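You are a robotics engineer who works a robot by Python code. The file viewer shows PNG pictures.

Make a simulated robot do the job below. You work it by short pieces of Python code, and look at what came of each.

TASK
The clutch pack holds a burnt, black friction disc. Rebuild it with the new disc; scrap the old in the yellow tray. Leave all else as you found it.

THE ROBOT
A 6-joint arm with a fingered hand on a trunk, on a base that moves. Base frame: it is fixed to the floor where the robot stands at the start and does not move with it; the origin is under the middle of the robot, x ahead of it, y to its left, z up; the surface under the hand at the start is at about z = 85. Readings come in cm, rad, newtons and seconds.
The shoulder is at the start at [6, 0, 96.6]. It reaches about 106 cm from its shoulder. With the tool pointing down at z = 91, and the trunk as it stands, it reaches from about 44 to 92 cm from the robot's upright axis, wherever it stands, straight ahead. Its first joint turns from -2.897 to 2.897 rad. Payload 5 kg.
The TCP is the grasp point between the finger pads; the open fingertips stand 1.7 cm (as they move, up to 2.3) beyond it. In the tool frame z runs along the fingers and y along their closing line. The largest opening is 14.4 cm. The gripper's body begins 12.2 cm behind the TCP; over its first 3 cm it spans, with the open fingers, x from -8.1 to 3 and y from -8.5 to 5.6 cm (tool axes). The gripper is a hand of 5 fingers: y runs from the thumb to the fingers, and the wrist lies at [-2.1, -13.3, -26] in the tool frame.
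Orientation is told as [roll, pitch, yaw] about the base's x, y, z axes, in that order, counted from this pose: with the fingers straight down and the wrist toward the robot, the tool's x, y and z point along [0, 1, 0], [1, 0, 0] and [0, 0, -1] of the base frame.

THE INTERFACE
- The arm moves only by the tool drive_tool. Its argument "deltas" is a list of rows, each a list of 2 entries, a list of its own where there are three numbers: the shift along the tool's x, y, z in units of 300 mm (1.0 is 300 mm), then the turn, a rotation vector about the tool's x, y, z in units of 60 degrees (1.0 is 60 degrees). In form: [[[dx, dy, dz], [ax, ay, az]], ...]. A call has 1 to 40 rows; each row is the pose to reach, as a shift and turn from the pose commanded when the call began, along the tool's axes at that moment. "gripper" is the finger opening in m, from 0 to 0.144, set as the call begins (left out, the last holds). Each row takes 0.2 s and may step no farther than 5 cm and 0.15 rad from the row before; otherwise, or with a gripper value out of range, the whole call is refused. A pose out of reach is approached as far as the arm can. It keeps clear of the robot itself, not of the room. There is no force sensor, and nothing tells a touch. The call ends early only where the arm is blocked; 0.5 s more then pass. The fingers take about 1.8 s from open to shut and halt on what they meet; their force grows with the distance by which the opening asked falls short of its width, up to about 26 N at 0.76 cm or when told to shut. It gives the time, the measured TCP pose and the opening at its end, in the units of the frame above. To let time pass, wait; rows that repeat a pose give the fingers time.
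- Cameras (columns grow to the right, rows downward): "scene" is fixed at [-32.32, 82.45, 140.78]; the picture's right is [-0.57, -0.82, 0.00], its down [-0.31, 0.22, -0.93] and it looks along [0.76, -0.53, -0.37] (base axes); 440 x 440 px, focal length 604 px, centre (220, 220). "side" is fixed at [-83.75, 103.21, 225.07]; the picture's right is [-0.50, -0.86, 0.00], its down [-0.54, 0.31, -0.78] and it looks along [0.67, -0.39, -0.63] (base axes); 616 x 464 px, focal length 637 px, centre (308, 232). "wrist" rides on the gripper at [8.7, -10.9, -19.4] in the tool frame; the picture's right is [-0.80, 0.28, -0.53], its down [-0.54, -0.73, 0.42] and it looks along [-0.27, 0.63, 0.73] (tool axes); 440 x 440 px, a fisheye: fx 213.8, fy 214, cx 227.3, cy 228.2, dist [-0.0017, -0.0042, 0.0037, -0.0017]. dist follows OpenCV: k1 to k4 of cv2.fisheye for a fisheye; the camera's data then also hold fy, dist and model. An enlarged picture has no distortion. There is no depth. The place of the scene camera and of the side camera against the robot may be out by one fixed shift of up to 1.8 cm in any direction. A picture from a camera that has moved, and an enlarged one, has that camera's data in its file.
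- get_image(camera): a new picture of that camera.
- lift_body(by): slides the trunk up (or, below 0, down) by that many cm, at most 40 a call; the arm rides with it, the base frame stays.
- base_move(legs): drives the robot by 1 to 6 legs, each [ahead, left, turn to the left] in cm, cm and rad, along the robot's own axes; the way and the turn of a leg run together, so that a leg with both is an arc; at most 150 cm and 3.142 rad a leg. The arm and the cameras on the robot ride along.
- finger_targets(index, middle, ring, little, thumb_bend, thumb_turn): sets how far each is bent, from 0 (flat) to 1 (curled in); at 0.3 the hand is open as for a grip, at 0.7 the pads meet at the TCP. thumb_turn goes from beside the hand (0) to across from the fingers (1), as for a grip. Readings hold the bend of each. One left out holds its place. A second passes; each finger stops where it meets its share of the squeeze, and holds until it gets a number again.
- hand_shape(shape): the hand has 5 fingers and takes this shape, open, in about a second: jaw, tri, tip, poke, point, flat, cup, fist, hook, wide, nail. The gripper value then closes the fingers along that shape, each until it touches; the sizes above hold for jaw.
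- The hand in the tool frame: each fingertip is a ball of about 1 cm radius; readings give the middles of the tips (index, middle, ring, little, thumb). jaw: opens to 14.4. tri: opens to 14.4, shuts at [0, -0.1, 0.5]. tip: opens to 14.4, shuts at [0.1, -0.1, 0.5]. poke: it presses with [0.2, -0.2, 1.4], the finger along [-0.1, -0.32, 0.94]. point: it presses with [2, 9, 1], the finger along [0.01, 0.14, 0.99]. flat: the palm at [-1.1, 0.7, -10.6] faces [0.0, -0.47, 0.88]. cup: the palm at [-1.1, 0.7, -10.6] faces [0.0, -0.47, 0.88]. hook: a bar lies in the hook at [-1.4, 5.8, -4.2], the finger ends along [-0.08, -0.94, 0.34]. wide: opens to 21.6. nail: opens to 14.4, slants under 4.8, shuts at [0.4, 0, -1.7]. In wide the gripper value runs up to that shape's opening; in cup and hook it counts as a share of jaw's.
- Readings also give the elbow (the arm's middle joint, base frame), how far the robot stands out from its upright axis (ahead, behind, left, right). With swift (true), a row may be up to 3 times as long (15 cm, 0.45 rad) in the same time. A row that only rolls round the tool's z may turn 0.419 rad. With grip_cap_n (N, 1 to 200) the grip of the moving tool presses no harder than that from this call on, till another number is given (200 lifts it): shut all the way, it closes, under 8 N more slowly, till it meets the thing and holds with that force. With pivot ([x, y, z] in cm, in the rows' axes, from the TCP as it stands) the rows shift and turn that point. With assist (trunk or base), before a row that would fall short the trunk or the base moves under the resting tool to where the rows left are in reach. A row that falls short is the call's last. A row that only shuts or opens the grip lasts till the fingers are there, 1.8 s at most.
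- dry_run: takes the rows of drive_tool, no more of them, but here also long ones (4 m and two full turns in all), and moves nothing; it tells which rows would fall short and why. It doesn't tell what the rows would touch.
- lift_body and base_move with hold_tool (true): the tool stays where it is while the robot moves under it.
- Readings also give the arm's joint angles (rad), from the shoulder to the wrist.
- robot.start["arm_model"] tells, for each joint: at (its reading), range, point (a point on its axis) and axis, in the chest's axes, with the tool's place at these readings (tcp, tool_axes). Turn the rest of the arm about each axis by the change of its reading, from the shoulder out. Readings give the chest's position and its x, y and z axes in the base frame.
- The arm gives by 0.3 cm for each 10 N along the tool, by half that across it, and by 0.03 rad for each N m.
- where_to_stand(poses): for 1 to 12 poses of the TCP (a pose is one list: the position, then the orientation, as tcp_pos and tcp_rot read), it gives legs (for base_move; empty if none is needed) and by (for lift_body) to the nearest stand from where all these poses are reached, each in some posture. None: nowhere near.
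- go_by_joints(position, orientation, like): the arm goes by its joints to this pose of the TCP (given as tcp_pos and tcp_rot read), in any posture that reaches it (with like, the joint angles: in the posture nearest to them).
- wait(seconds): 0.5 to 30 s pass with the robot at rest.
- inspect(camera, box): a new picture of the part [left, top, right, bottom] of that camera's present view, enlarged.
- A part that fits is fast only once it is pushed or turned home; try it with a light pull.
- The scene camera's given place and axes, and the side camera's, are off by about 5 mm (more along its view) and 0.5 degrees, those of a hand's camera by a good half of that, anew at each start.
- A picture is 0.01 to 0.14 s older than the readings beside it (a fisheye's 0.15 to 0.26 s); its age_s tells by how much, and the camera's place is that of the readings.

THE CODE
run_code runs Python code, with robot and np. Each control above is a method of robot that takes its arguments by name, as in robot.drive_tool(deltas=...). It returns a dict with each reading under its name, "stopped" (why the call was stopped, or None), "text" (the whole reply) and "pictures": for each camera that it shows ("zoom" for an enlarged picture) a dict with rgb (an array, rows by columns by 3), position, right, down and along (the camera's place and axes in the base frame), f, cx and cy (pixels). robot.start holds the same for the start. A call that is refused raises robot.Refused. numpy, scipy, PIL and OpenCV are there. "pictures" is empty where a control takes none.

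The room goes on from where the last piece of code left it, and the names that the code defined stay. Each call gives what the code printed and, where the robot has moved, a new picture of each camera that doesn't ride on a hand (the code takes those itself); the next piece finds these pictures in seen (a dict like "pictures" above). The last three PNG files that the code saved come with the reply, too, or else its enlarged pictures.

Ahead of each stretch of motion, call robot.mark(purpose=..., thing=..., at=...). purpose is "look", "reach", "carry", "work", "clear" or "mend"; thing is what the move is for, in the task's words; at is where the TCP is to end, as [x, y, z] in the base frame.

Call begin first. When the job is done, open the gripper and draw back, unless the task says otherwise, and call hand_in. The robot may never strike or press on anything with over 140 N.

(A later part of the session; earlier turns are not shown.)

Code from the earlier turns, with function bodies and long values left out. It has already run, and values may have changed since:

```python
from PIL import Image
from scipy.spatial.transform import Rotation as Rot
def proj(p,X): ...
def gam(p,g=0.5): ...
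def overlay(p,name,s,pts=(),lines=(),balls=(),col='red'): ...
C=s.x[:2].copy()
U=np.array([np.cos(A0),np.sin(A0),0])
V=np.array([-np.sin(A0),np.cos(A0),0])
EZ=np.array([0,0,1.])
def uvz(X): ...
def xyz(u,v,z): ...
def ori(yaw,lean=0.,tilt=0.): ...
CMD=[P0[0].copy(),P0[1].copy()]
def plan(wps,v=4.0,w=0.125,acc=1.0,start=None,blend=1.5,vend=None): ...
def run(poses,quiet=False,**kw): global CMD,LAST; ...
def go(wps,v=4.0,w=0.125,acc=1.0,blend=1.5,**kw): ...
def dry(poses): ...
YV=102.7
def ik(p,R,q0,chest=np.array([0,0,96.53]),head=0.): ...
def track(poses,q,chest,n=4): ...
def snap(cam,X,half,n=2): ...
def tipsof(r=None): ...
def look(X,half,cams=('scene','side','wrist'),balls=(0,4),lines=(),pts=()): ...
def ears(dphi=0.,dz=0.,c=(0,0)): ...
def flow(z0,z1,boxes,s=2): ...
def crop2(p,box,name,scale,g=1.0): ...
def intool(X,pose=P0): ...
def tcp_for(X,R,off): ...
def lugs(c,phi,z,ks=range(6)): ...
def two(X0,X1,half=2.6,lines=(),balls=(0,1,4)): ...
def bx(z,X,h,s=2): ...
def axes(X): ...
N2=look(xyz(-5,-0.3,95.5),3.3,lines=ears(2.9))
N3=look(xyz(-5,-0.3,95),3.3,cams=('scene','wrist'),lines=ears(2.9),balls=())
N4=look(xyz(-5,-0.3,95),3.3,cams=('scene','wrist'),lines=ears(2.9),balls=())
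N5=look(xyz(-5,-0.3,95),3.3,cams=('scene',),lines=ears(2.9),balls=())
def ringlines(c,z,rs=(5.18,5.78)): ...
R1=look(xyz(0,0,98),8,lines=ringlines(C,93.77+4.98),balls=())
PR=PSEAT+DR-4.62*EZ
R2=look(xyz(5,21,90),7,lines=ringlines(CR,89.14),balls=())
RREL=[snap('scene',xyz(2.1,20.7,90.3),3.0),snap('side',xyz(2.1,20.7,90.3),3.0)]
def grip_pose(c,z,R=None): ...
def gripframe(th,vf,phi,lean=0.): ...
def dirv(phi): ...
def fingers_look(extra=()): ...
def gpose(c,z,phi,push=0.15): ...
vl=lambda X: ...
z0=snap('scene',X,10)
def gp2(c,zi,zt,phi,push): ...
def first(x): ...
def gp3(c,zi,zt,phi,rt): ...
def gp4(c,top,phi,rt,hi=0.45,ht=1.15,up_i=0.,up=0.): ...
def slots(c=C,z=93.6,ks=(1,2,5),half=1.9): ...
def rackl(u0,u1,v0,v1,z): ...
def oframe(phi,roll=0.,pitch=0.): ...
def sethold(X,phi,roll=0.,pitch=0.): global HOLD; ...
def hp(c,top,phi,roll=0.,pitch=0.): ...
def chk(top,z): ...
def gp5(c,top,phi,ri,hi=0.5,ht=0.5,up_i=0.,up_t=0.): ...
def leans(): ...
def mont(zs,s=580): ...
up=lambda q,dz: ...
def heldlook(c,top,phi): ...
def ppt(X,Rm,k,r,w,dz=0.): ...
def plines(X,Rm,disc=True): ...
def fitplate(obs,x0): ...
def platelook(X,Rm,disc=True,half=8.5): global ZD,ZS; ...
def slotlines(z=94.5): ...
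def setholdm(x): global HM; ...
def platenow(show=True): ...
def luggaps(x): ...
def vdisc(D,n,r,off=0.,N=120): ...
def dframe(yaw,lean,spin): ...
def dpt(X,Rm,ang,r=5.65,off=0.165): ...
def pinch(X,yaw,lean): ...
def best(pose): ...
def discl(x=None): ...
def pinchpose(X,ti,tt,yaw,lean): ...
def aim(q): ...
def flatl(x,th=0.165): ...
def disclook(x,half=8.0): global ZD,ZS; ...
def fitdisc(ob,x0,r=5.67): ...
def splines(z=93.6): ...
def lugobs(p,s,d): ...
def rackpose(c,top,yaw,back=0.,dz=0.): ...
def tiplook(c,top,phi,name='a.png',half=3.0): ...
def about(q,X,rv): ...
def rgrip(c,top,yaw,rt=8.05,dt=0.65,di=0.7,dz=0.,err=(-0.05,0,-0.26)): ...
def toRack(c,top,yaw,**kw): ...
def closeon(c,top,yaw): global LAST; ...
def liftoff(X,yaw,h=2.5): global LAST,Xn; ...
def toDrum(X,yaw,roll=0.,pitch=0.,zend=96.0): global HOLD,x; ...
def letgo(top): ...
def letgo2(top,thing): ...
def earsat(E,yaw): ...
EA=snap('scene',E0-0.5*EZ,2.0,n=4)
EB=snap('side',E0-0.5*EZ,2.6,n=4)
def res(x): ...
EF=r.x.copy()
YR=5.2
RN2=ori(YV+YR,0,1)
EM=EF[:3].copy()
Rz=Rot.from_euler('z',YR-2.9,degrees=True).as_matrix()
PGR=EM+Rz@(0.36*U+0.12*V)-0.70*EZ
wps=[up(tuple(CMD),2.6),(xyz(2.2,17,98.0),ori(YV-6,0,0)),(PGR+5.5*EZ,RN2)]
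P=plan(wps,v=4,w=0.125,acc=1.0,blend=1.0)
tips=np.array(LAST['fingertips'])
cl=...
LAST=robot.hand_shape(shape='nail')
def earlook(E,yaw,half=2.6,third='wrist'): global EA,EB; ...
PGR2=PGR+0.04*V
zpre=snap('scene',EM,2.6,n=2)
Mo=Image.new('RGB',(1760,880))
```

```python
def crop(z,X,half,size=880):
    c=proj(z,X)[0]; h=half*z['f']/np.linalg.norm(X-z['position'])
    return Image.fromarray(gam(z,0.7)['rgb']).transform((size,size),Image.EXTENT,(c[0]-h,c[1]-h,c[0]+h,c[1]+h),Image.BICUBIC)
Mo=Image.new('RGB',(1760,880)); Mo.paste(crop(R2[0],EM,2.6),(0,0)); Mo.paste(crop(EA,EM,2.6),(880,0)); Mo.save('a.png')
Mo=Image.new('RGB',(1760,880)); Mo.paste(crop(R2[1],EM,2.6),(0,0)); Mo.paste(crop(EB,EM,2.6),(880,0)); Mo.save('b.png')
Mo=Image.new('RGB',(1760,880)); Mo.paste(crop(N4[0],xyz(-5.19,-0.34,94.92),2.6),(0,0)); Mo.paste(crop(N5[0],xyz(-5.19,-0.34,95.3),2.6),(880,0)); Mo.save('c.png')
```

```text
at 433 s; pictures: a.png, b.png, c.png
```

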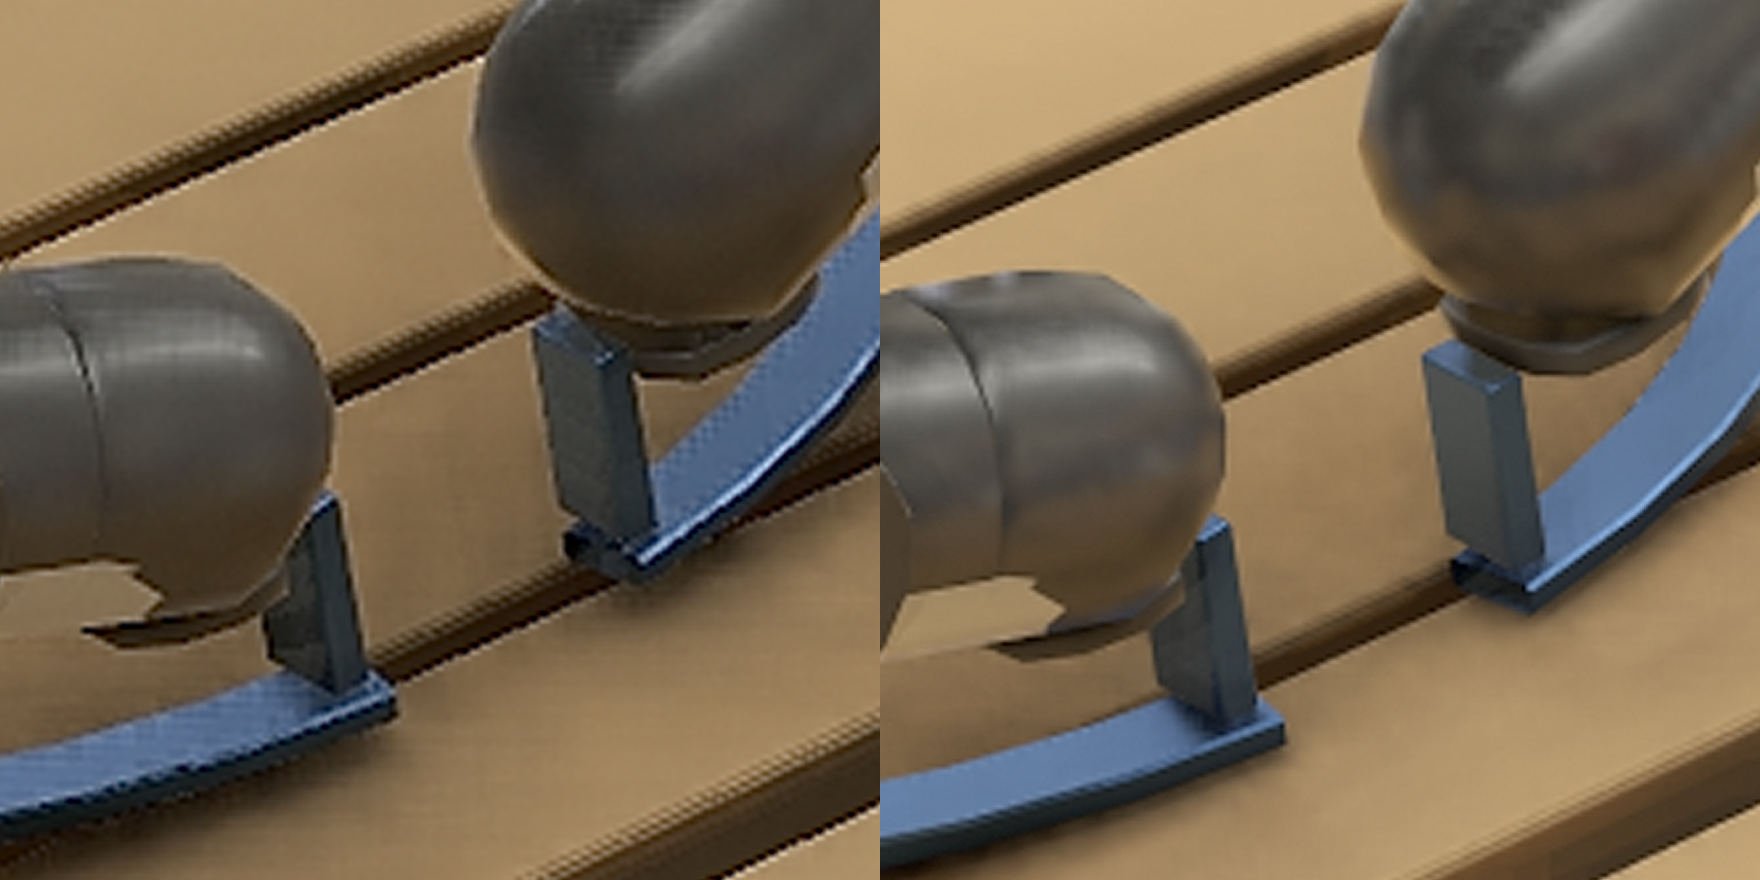

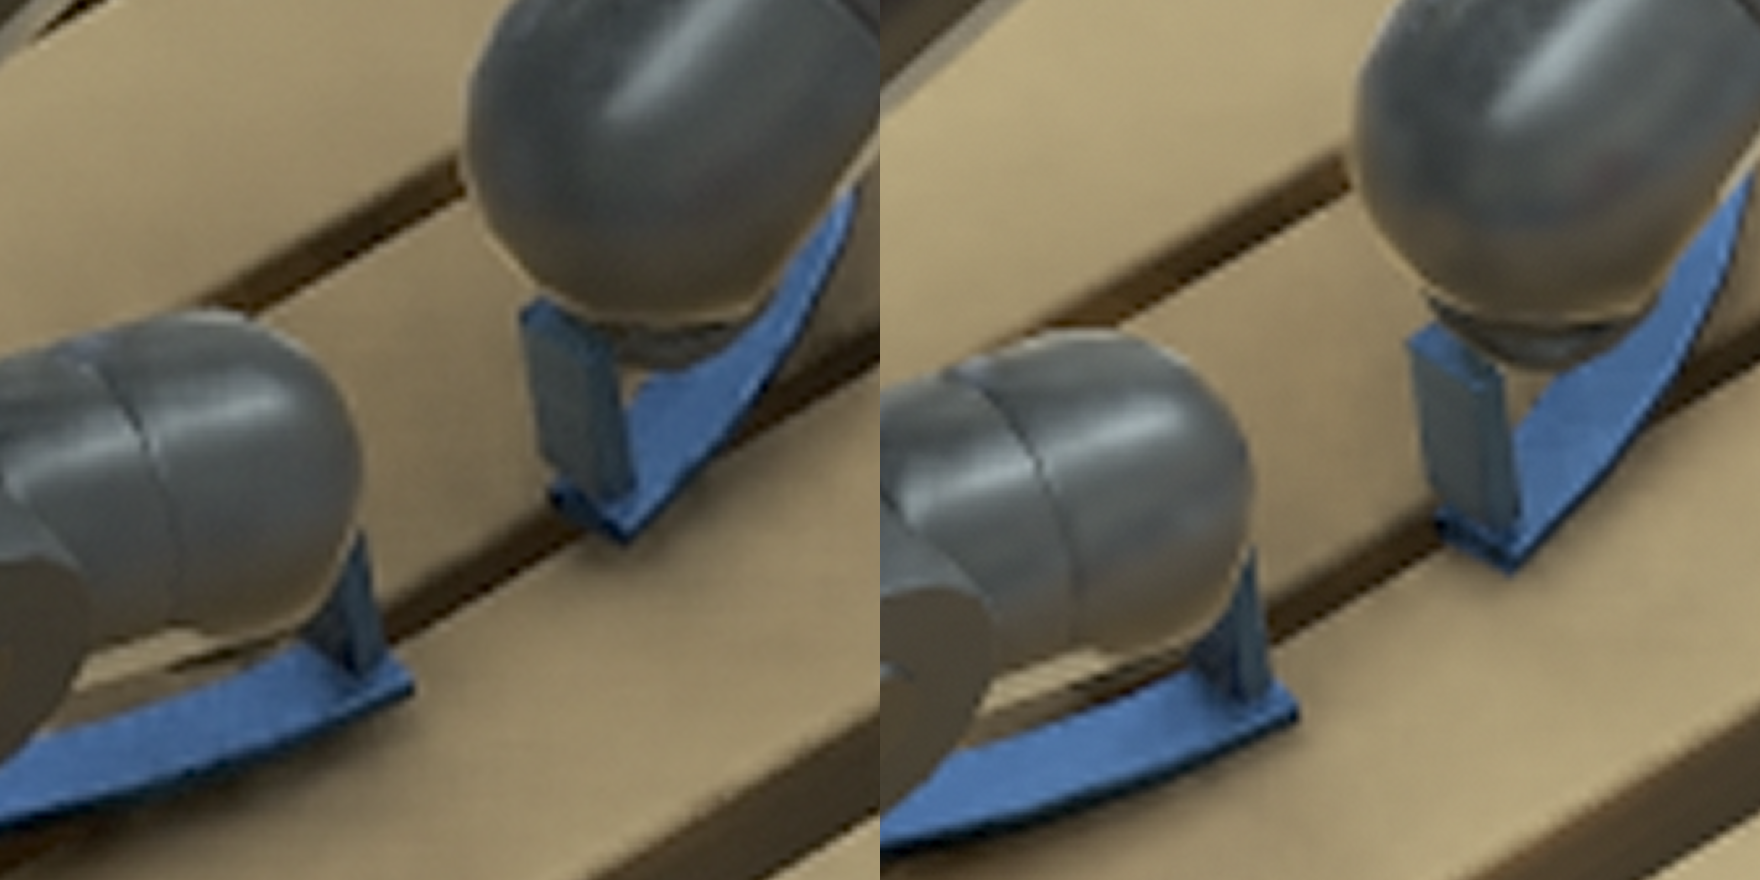

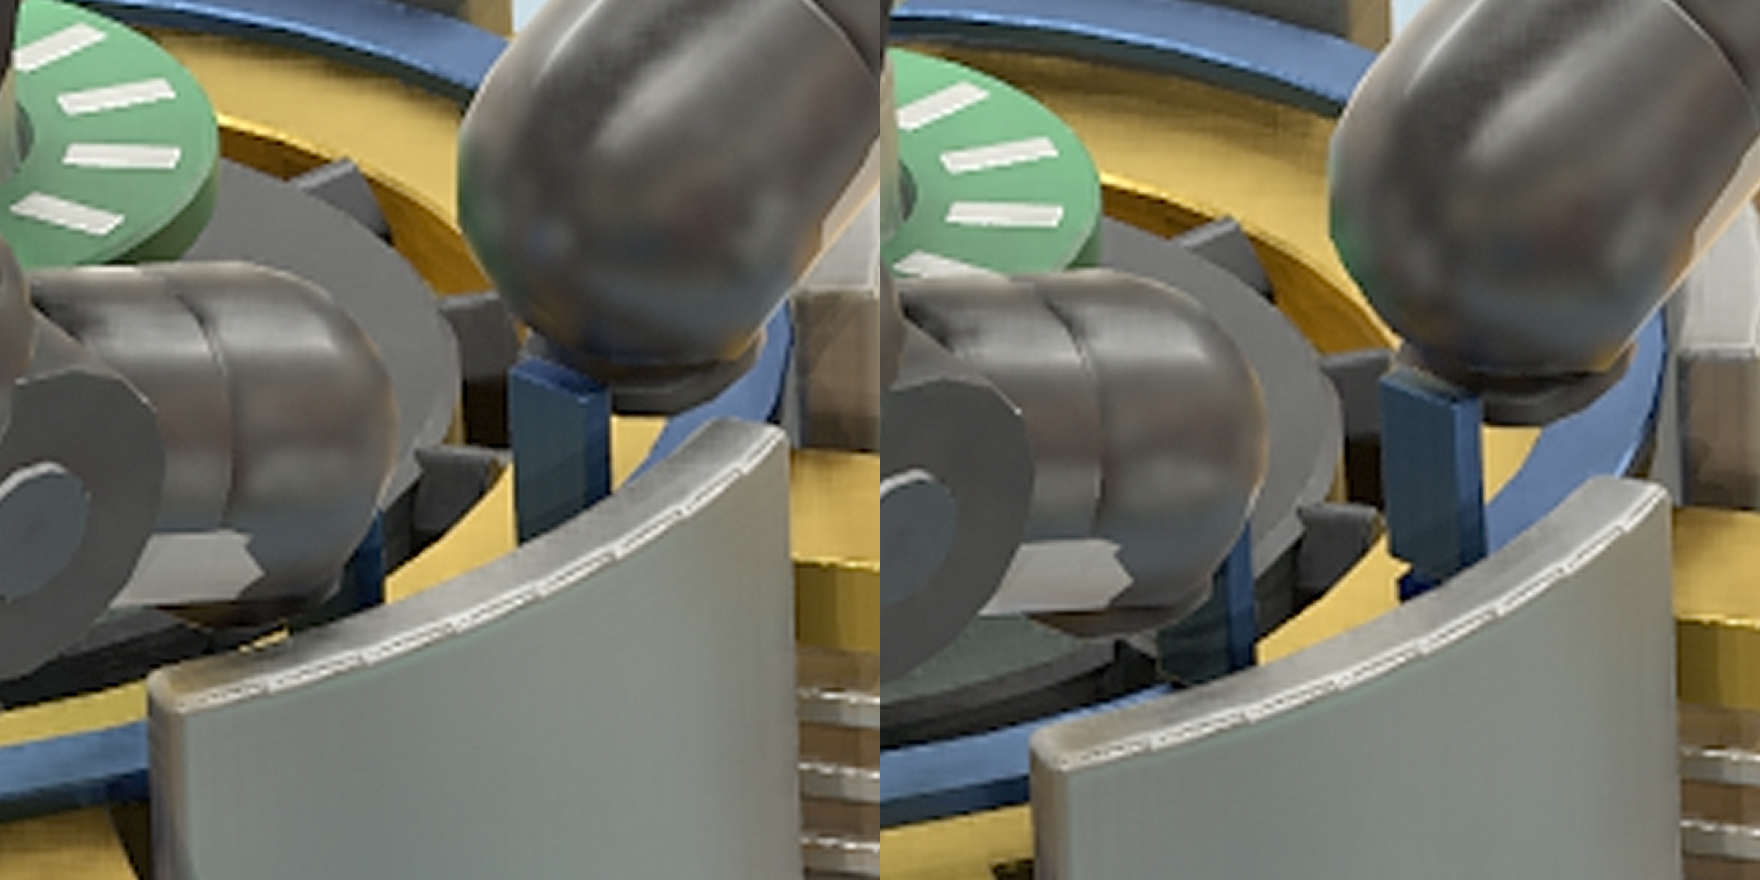

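```python
PGR3=PGR2-0.3*EZ
run([(PGR2-0.15*EZ,RN2),(PGR3,RN2),(PGR3,RN2)],gripper=0.0,grip_cap_n=3)
def cmp():
    global EA,EB
    EA=snap('scene',EM,2.6,n=3); EB=snap('side',EM,3.2,n=3)
    Mo=Image.new('RGB',(1760,880)); Mo.paste(crop(R2[0],EM,2.6),(0,0)); Mo.paste(crop(EA,EM,2.6),(880,0)); Mo.save('a.png')
    Mo=Image.new('RGB',(1760,880)); Mo.paste(crop(R2[1],EM,2.6),(0,0)); Mo.paste(crop(EB,EM,2.6),(880,0)); Mo.save('b.png')
cmp()
```

```text
t 433.8 tcp uvz [ 2.36 20.94 89.62] err [ 0.05 -0.05 -0.44] rot err deg [-0.2  -0.02  0.3 ] w 1.42 stopped None
 tips uvz [[1.77, 22.64, 91.23], [3.58, 20.69, 97.41], [5.91, 20.6, 98.42], [7.65, 20.56, 99.25], [2.24, 19.01, 91.43]]
 tool [[0.44, 1.72, -1.63], [-1.2, -0.47, -7.78], [-3.51, -0.77, -8.79], [-5.24, -0.98, -9.62], [0.29, -1.94, -1.78]] [0.73, 0.98, 1.0, 1.0, 0.51, 1.0] q [-0.803, 0.848, 0.0, 0.841, 0.197, 1.4, -1.63]
at 434 s; pictures: scene, side, a.png, b.png
```

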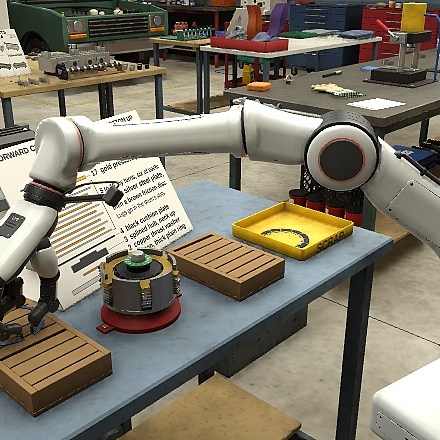

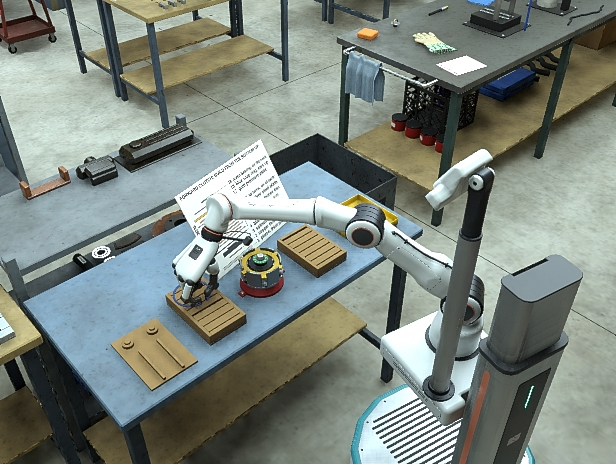

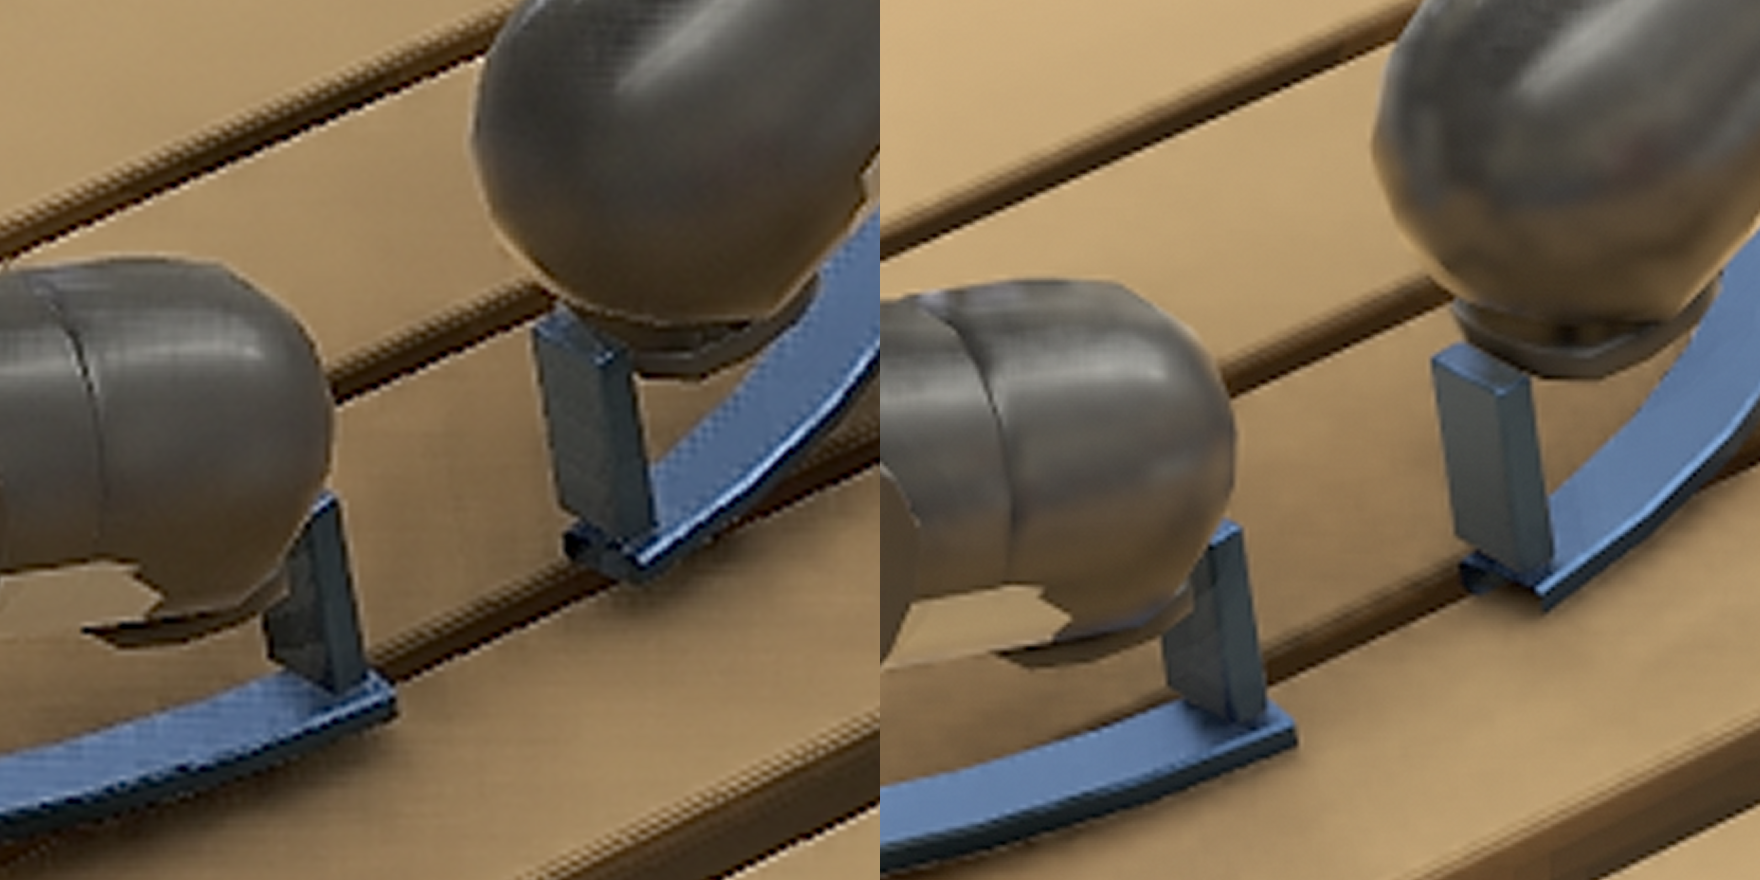

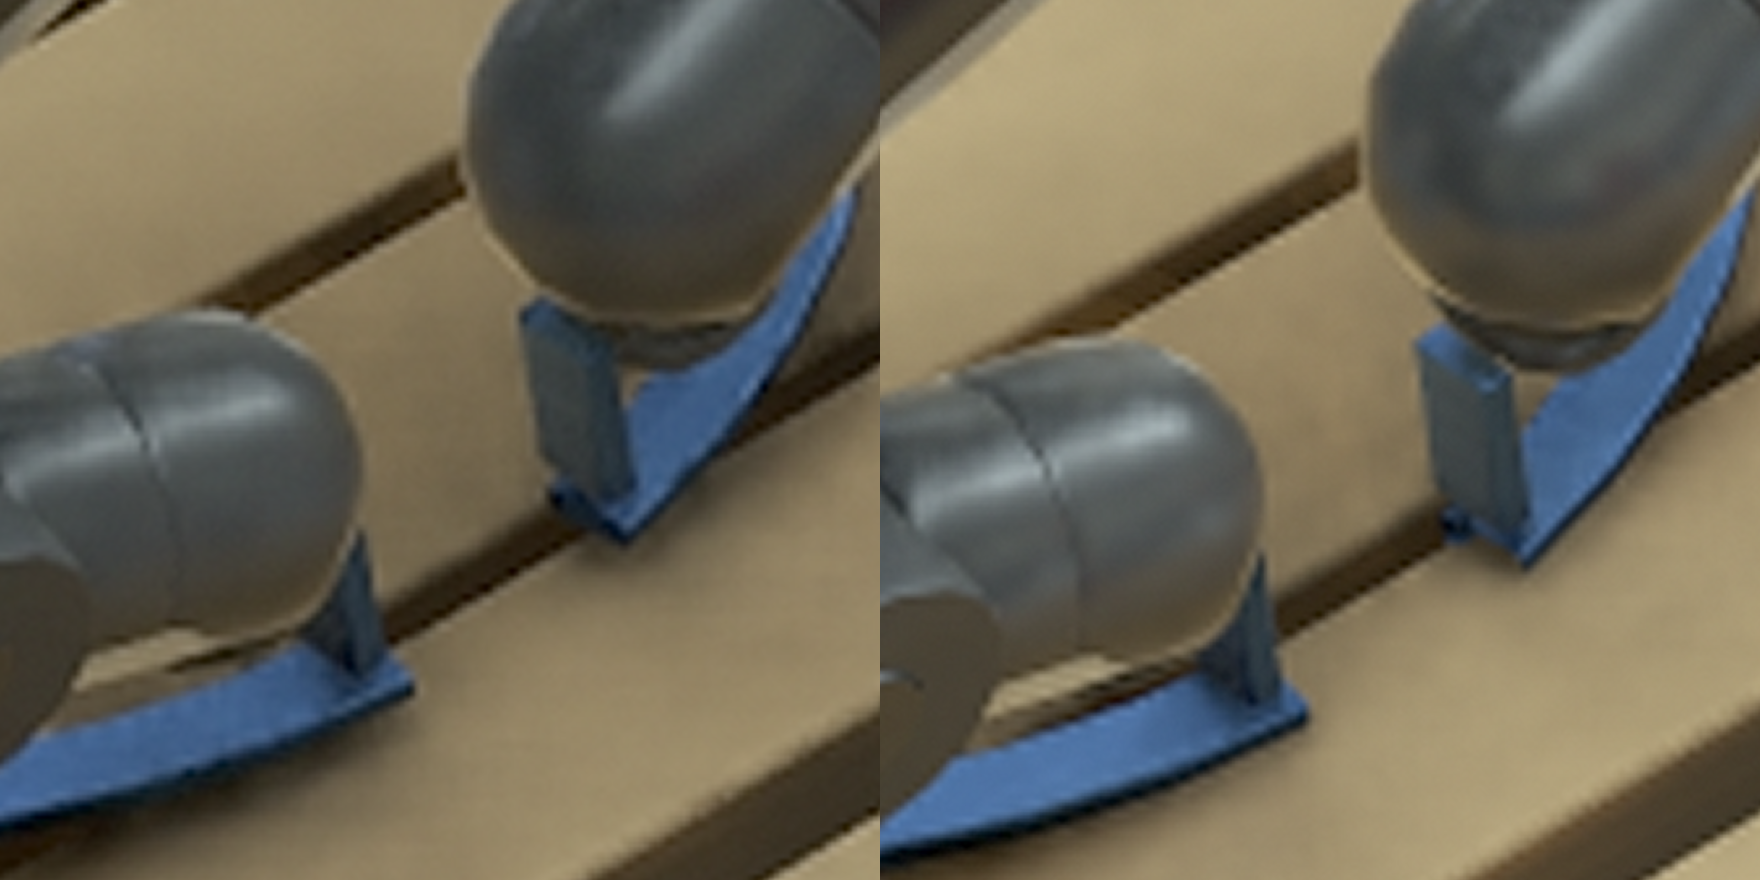

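```python
ti,tt=np.array([0.44,1.72,-1.63]),np.array([0.29,-1.94,-1.78])
RN3=ori(YV+YR,0,1); best_=None
for tl in (-1,3):
    Rr=ori(YV+YR,0,tl); d=((Rr-RN2)@(tt-ti))[2]; print(tl,'thumb relative to index',d)
    if d<0: RN3=Rr
mid=(ti+tt)/2
PGR3=PGR2+RN2@mid-RN3@mid-0.21*EZ-0.04*U
robot.mark(purpose='mend',thing='blue snap ring: take its ears deeper',at=list(map(float,PGR3)))
run([(PGR2,RN2)]*2+[((PGR2+PGR3)/2,RN3),(PGR3,RN3)],gripper=0.021,grip_cap_n=7)
zpre=snap('scene',EM,2.6,n=2)
robot.mark(purpose='work',thing='blue snap ring: squeeze its ears',at=list(map(float,PGR3)))
run([(PGR3,RN3)]*3,gripper=0.0,grip_cap_n=7)
cmp(); crop(zpre,EM,2.6).save('c.png')
```

```text
-1 thumb relative to index -0.12775161512091532
3 thumb relative to index 0.12749106822844417
t 435.1 tcp uvz [ 2.35 21.   89.5 ] err [ 0.01 -0.05 -0.22] rot err deg [0.14 0.01 0.3 ] w 2.08 stopped None
 tips uvz [[1.85, 23.05, 91.04], [3.6, 20.38, 96.26], [5.89, 20.11, 97.46], [7.62, 20.33, 98.44], [2.22, 18.73, 91.25]]
 tool [[0.32, 2.1, -1.51], [-1.19, -0.63, -6.77], [-3.45, -1.08, -7.98], [-5.19, -1.0, -8.96], [0.33, -2.23, -1.78]] [0.72, 0.94, 0.96, 0.97, 0.49, 1.0] q [-0.794, 0.834, 0.0, 0.88, 0.246, 1.372, -1.655]
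t 436.6 tcp uvz [ 2.35 21.01 89.51] err [ 0.01 -0.06 -0.23] rot err deg [0.14 0.01 0.3 ] w 1.38 stopped None
 tips uvz [[1.86, 22.62, 91.13], [3.66, 20.53, 97.48], [5.99, 20.27, 98.35], [7.62, 20.36, 99.19], [2.21, 19.08, 91.34]]
 tool [[0.35, 1.67, -1.6], [-1.26, -0.48, -7.98], [-3.56, -0.93, -8.85], [-5.19, -0.96, -9.7], [0.31, -1.89, -1.86]] [0.73, 0.99, 1.0, 1.0, 0.5, 1.0] q [-0.794, 0.834, 0.0, 0.88, 0.246, 1.372, -1.655]
at 437 s; pictures: scene, side, a.png, b.png, c.png
```

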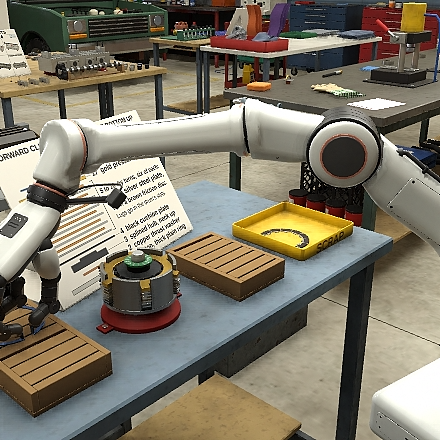

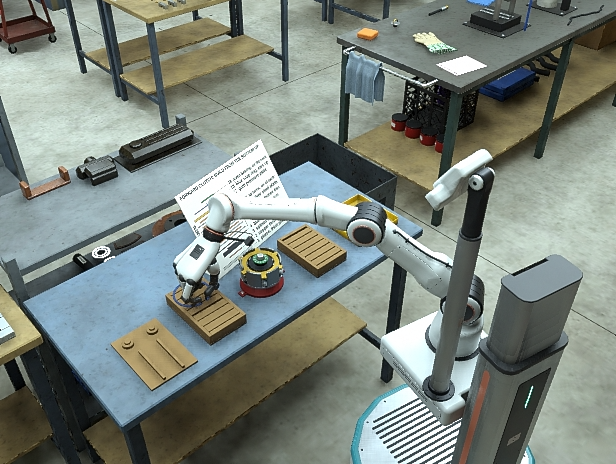

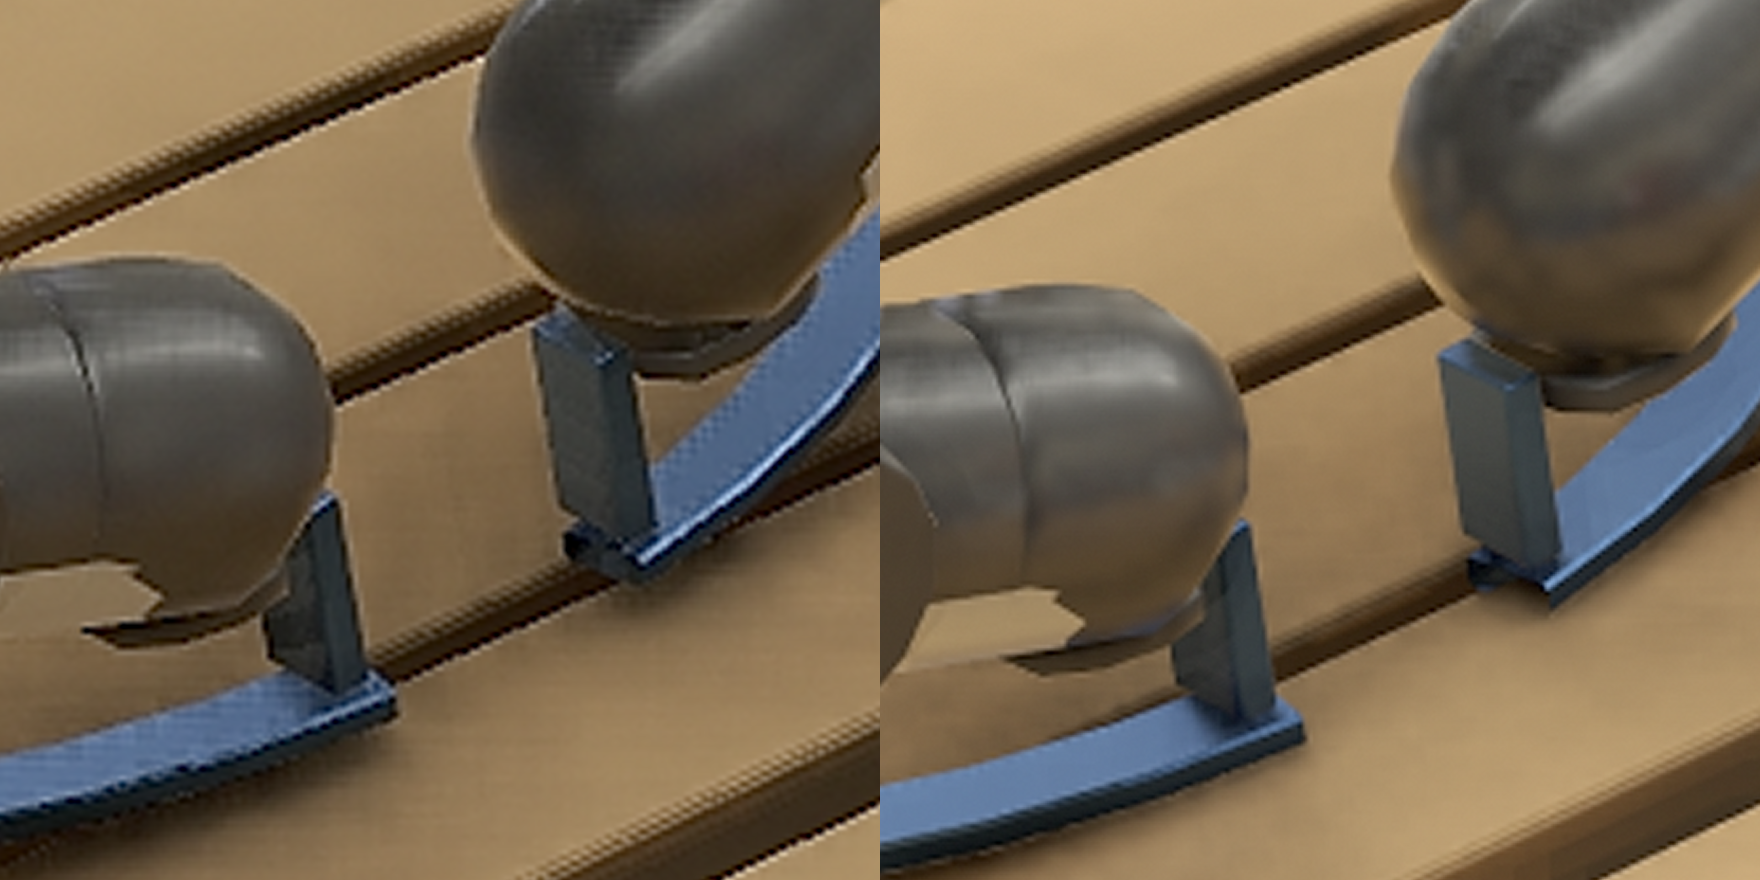

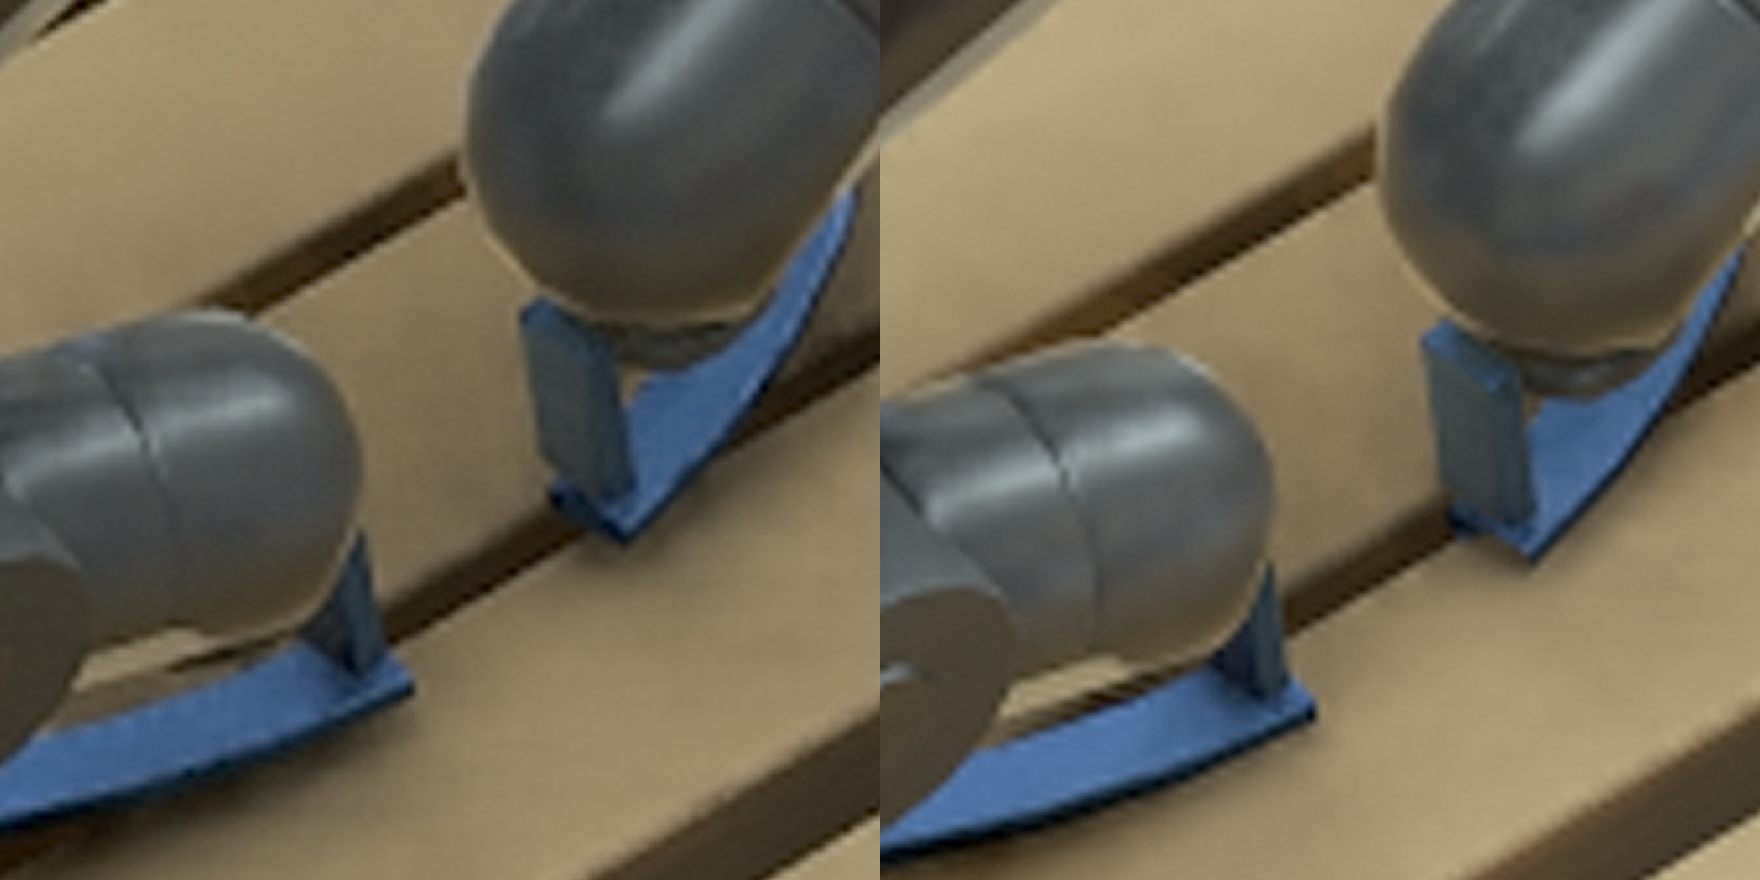

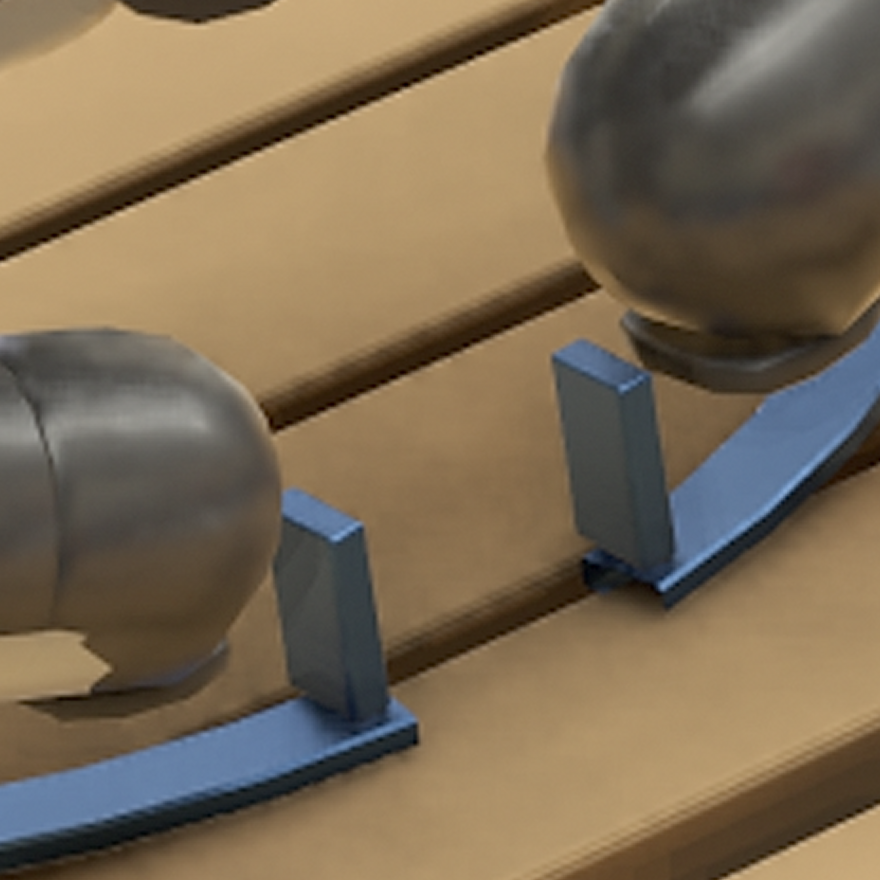

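```python
print(uvz(CMD[0]), LAST.keys())
```

```text
[ 2.36 20.95 89.28] dict_keys(['stopped', 'text', 't', 'tcp_pos', 'tcp_rot', 'width', 'shape', 'bend', 'fingertips', 'joint angles', 'elbow', "joints allow a turn about the tool's z of", 'trunk travel left (down, up)', 'robot x, y, heading', 'stands out', 'chest position', 'chest axes', 'pictures'])
at 437 s; pictures: none, as the robot has not moved
```

```python
for cap in (12,16):
    r=run([(PGR3,RN3)]*2,gripper=0.0,grip_cap_n=cap)
cmp()
```

```text
t 437.2 tcp uvz [ 2.36 21.   89.54] err [-0.   -0.05 -0.26] rot err deg [0.14 0.01 0.3 ] w 1.29 stopped None
 tips uvz [[1.75, 22.59, 91.12], [3.57, 20.7, 97.78], [5.91, 20.45, 98.67], [7.6, 20.49, 99.6], [2.22, 19.06, 91.37]]
 tool [[0.47, 1.66, -1.56], [-1.18, -0.28, -8.25], [-3.49, -0.72, -9.14], [-5.17, -0.82, -10.07], [0.31, -1.89, -1.86]] [0.73, 1.0, 1.0, 1.0, 0.51, 1.0] q [-0.794, 0.834, 0.0, 0.88, 0.246, 1.372, -1.655]
t 437.7 tcp uvz [ 2.33 21.01 89.54] err [ 0.03 -0.06 -0.26] rot err deg [0.14 0.01 0.3 ] w 1.26 stopped None
 tips uvz [[1.79, 22.54, 91.17], [3.54, 20.71, 97.78], [5.93, 20.56, 98.9], [7.57, 20.49, 99.6], [2.19, 19.07, 91.37]]
 tool [[0.41, 1.6, -1.61], [-1.18, -0.28, -8.25], [-3.55, -0.62, -9.37], [-5.17, -0.82, -10.07], [0.31, -1.89, -1.86]] [0.73, 1.0, 1.0, 1.0, 0.51, 1.0] q [-0.794, 0.834, 0.0, 0.88, 0.246, 1.372, -1.655]
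at 438 s; pictures: scene, side, a.png, b.png
```

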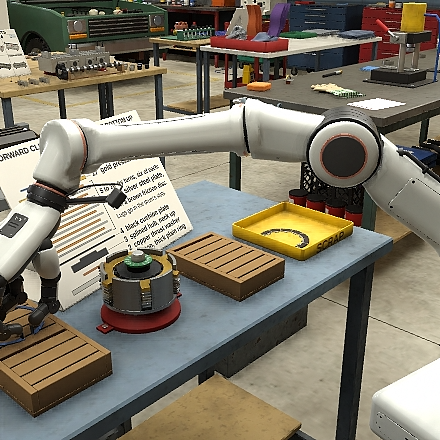

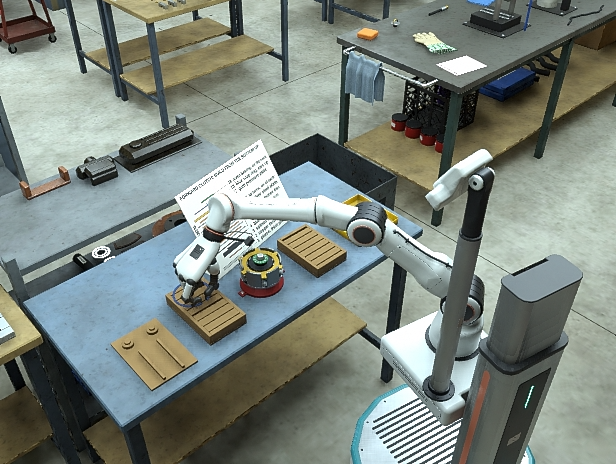

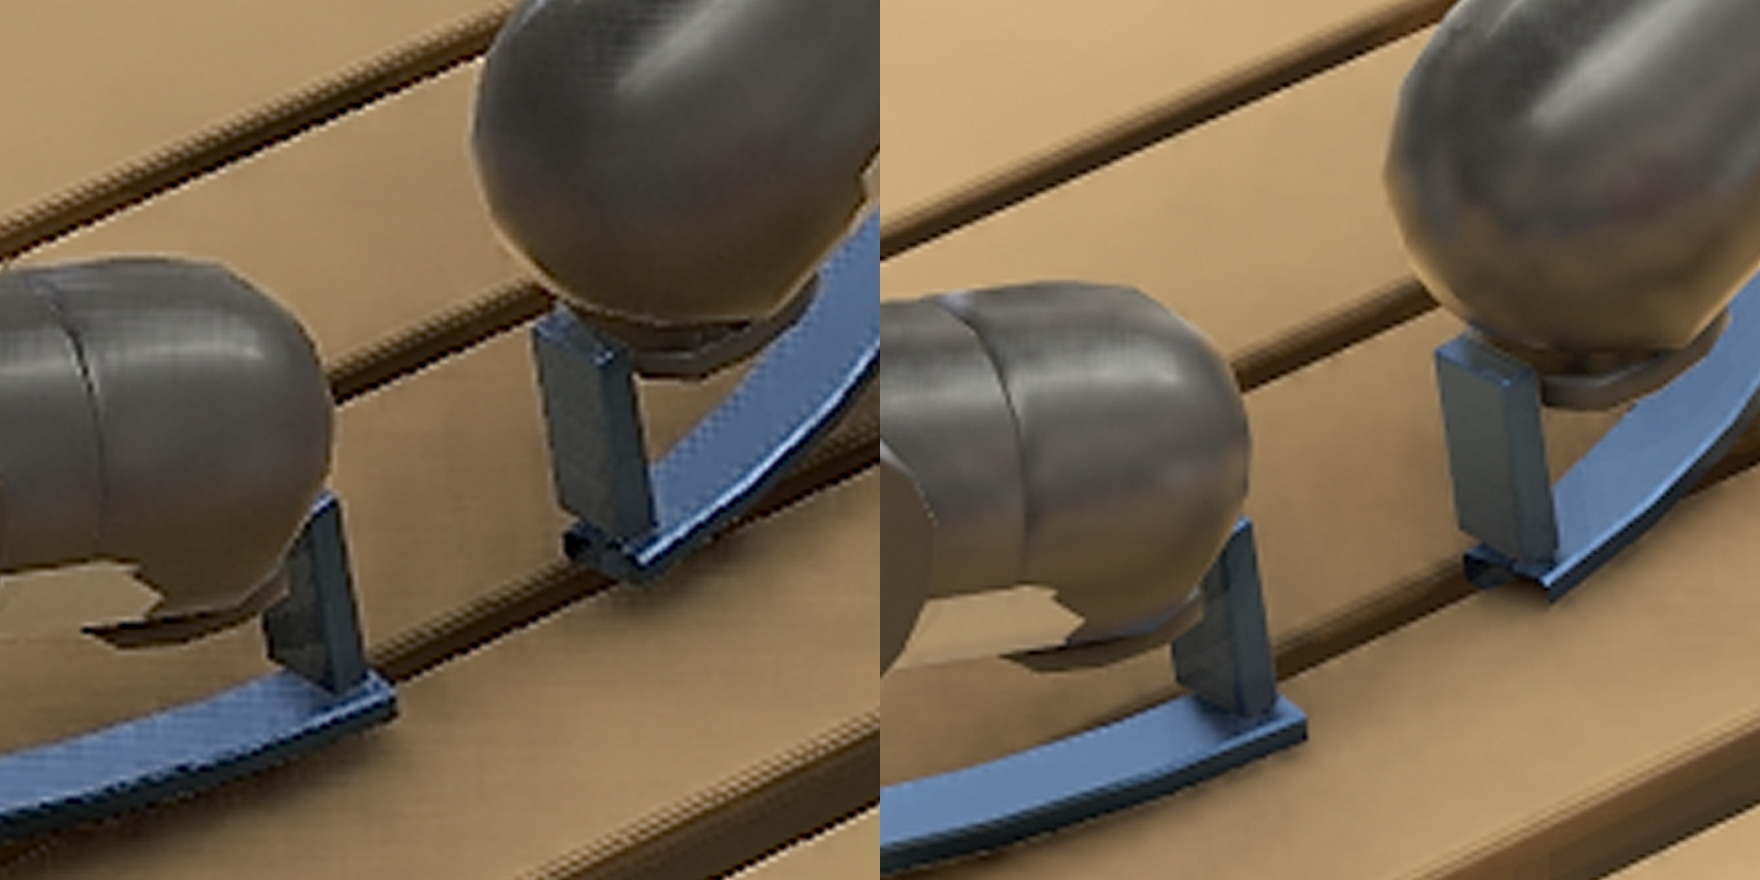

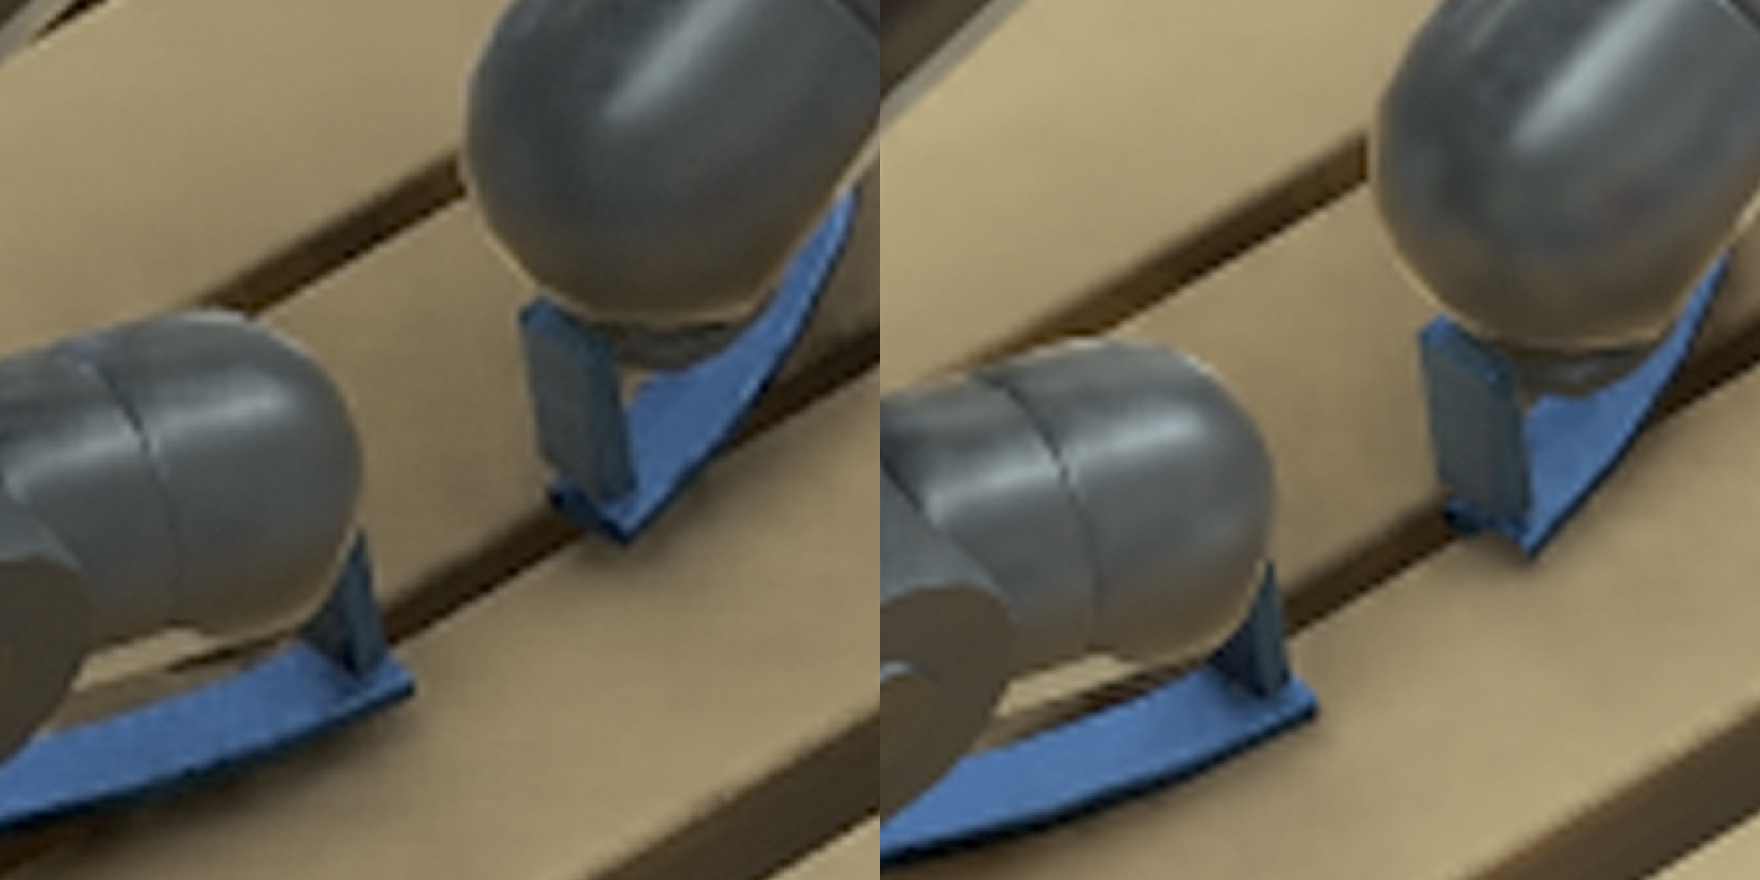

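```python
for cap in (20,25):
    r=run([(PGR3,RN3)]*2,gripper=0.0,grip_cap_n=cap)
cmp()
```

```text
t 438.3 tcp uvz [ 2.35 21.   89.54] err [ 0.01 -0.05 -0.26] rot err deg [0.14 0.01 0.18] w 1.23 stopped None
 tips uvz [[1.84, 22.55, 91.09], [3.56, 20.71, 97.78], [5.96, 20.56, 98.9], [7.59, 20.5, 99.6], [2.17, 19.07, 91.19]]
 tool [[0.37, 1.61, -1.53], [-1.18, -0.28, -8.25], [-3.55, -0.62, -9.37], [-5.17, -0.82, -10.07], [0.35, -1.89, -1.68]] [0.73, 1.0, 1.0, 1.0, 0.51, 1.0] q [-0.794, 0.834, 0.0, 0.878, 0.244, 1.374, -1.655]
t 439.0 tcp uvz [ 2.44 20.97 89.54] err [-0.08 -0.02 -0.26] rot err deg [0.03 0.   0.3 ] w 1.16 stopped None
 tips uvz [[1.49, 22.42, 91.08], [3.65, 20.66, 97.78], [6.04, 20.51, 98.9], [7.67, 20.44, 99.59], [2.14, 19.0, 91.17]]
 tool [[0.82, 1.55, -1.51], [-1.18, -0.28, -8.25], [-3.55, -0.62, -9.37], [-5.17, -0.82, -10.07], [0.47, -1.91, -1.66]] [0.73, 1.0, 1.0, 1.0, 0.51, 1.0] q [-0.794, 0.834, 0.0, 0.878, 0.246, 1.372, -1.655]
at 439 s; pictures: scene, side, a.png, b.png
```

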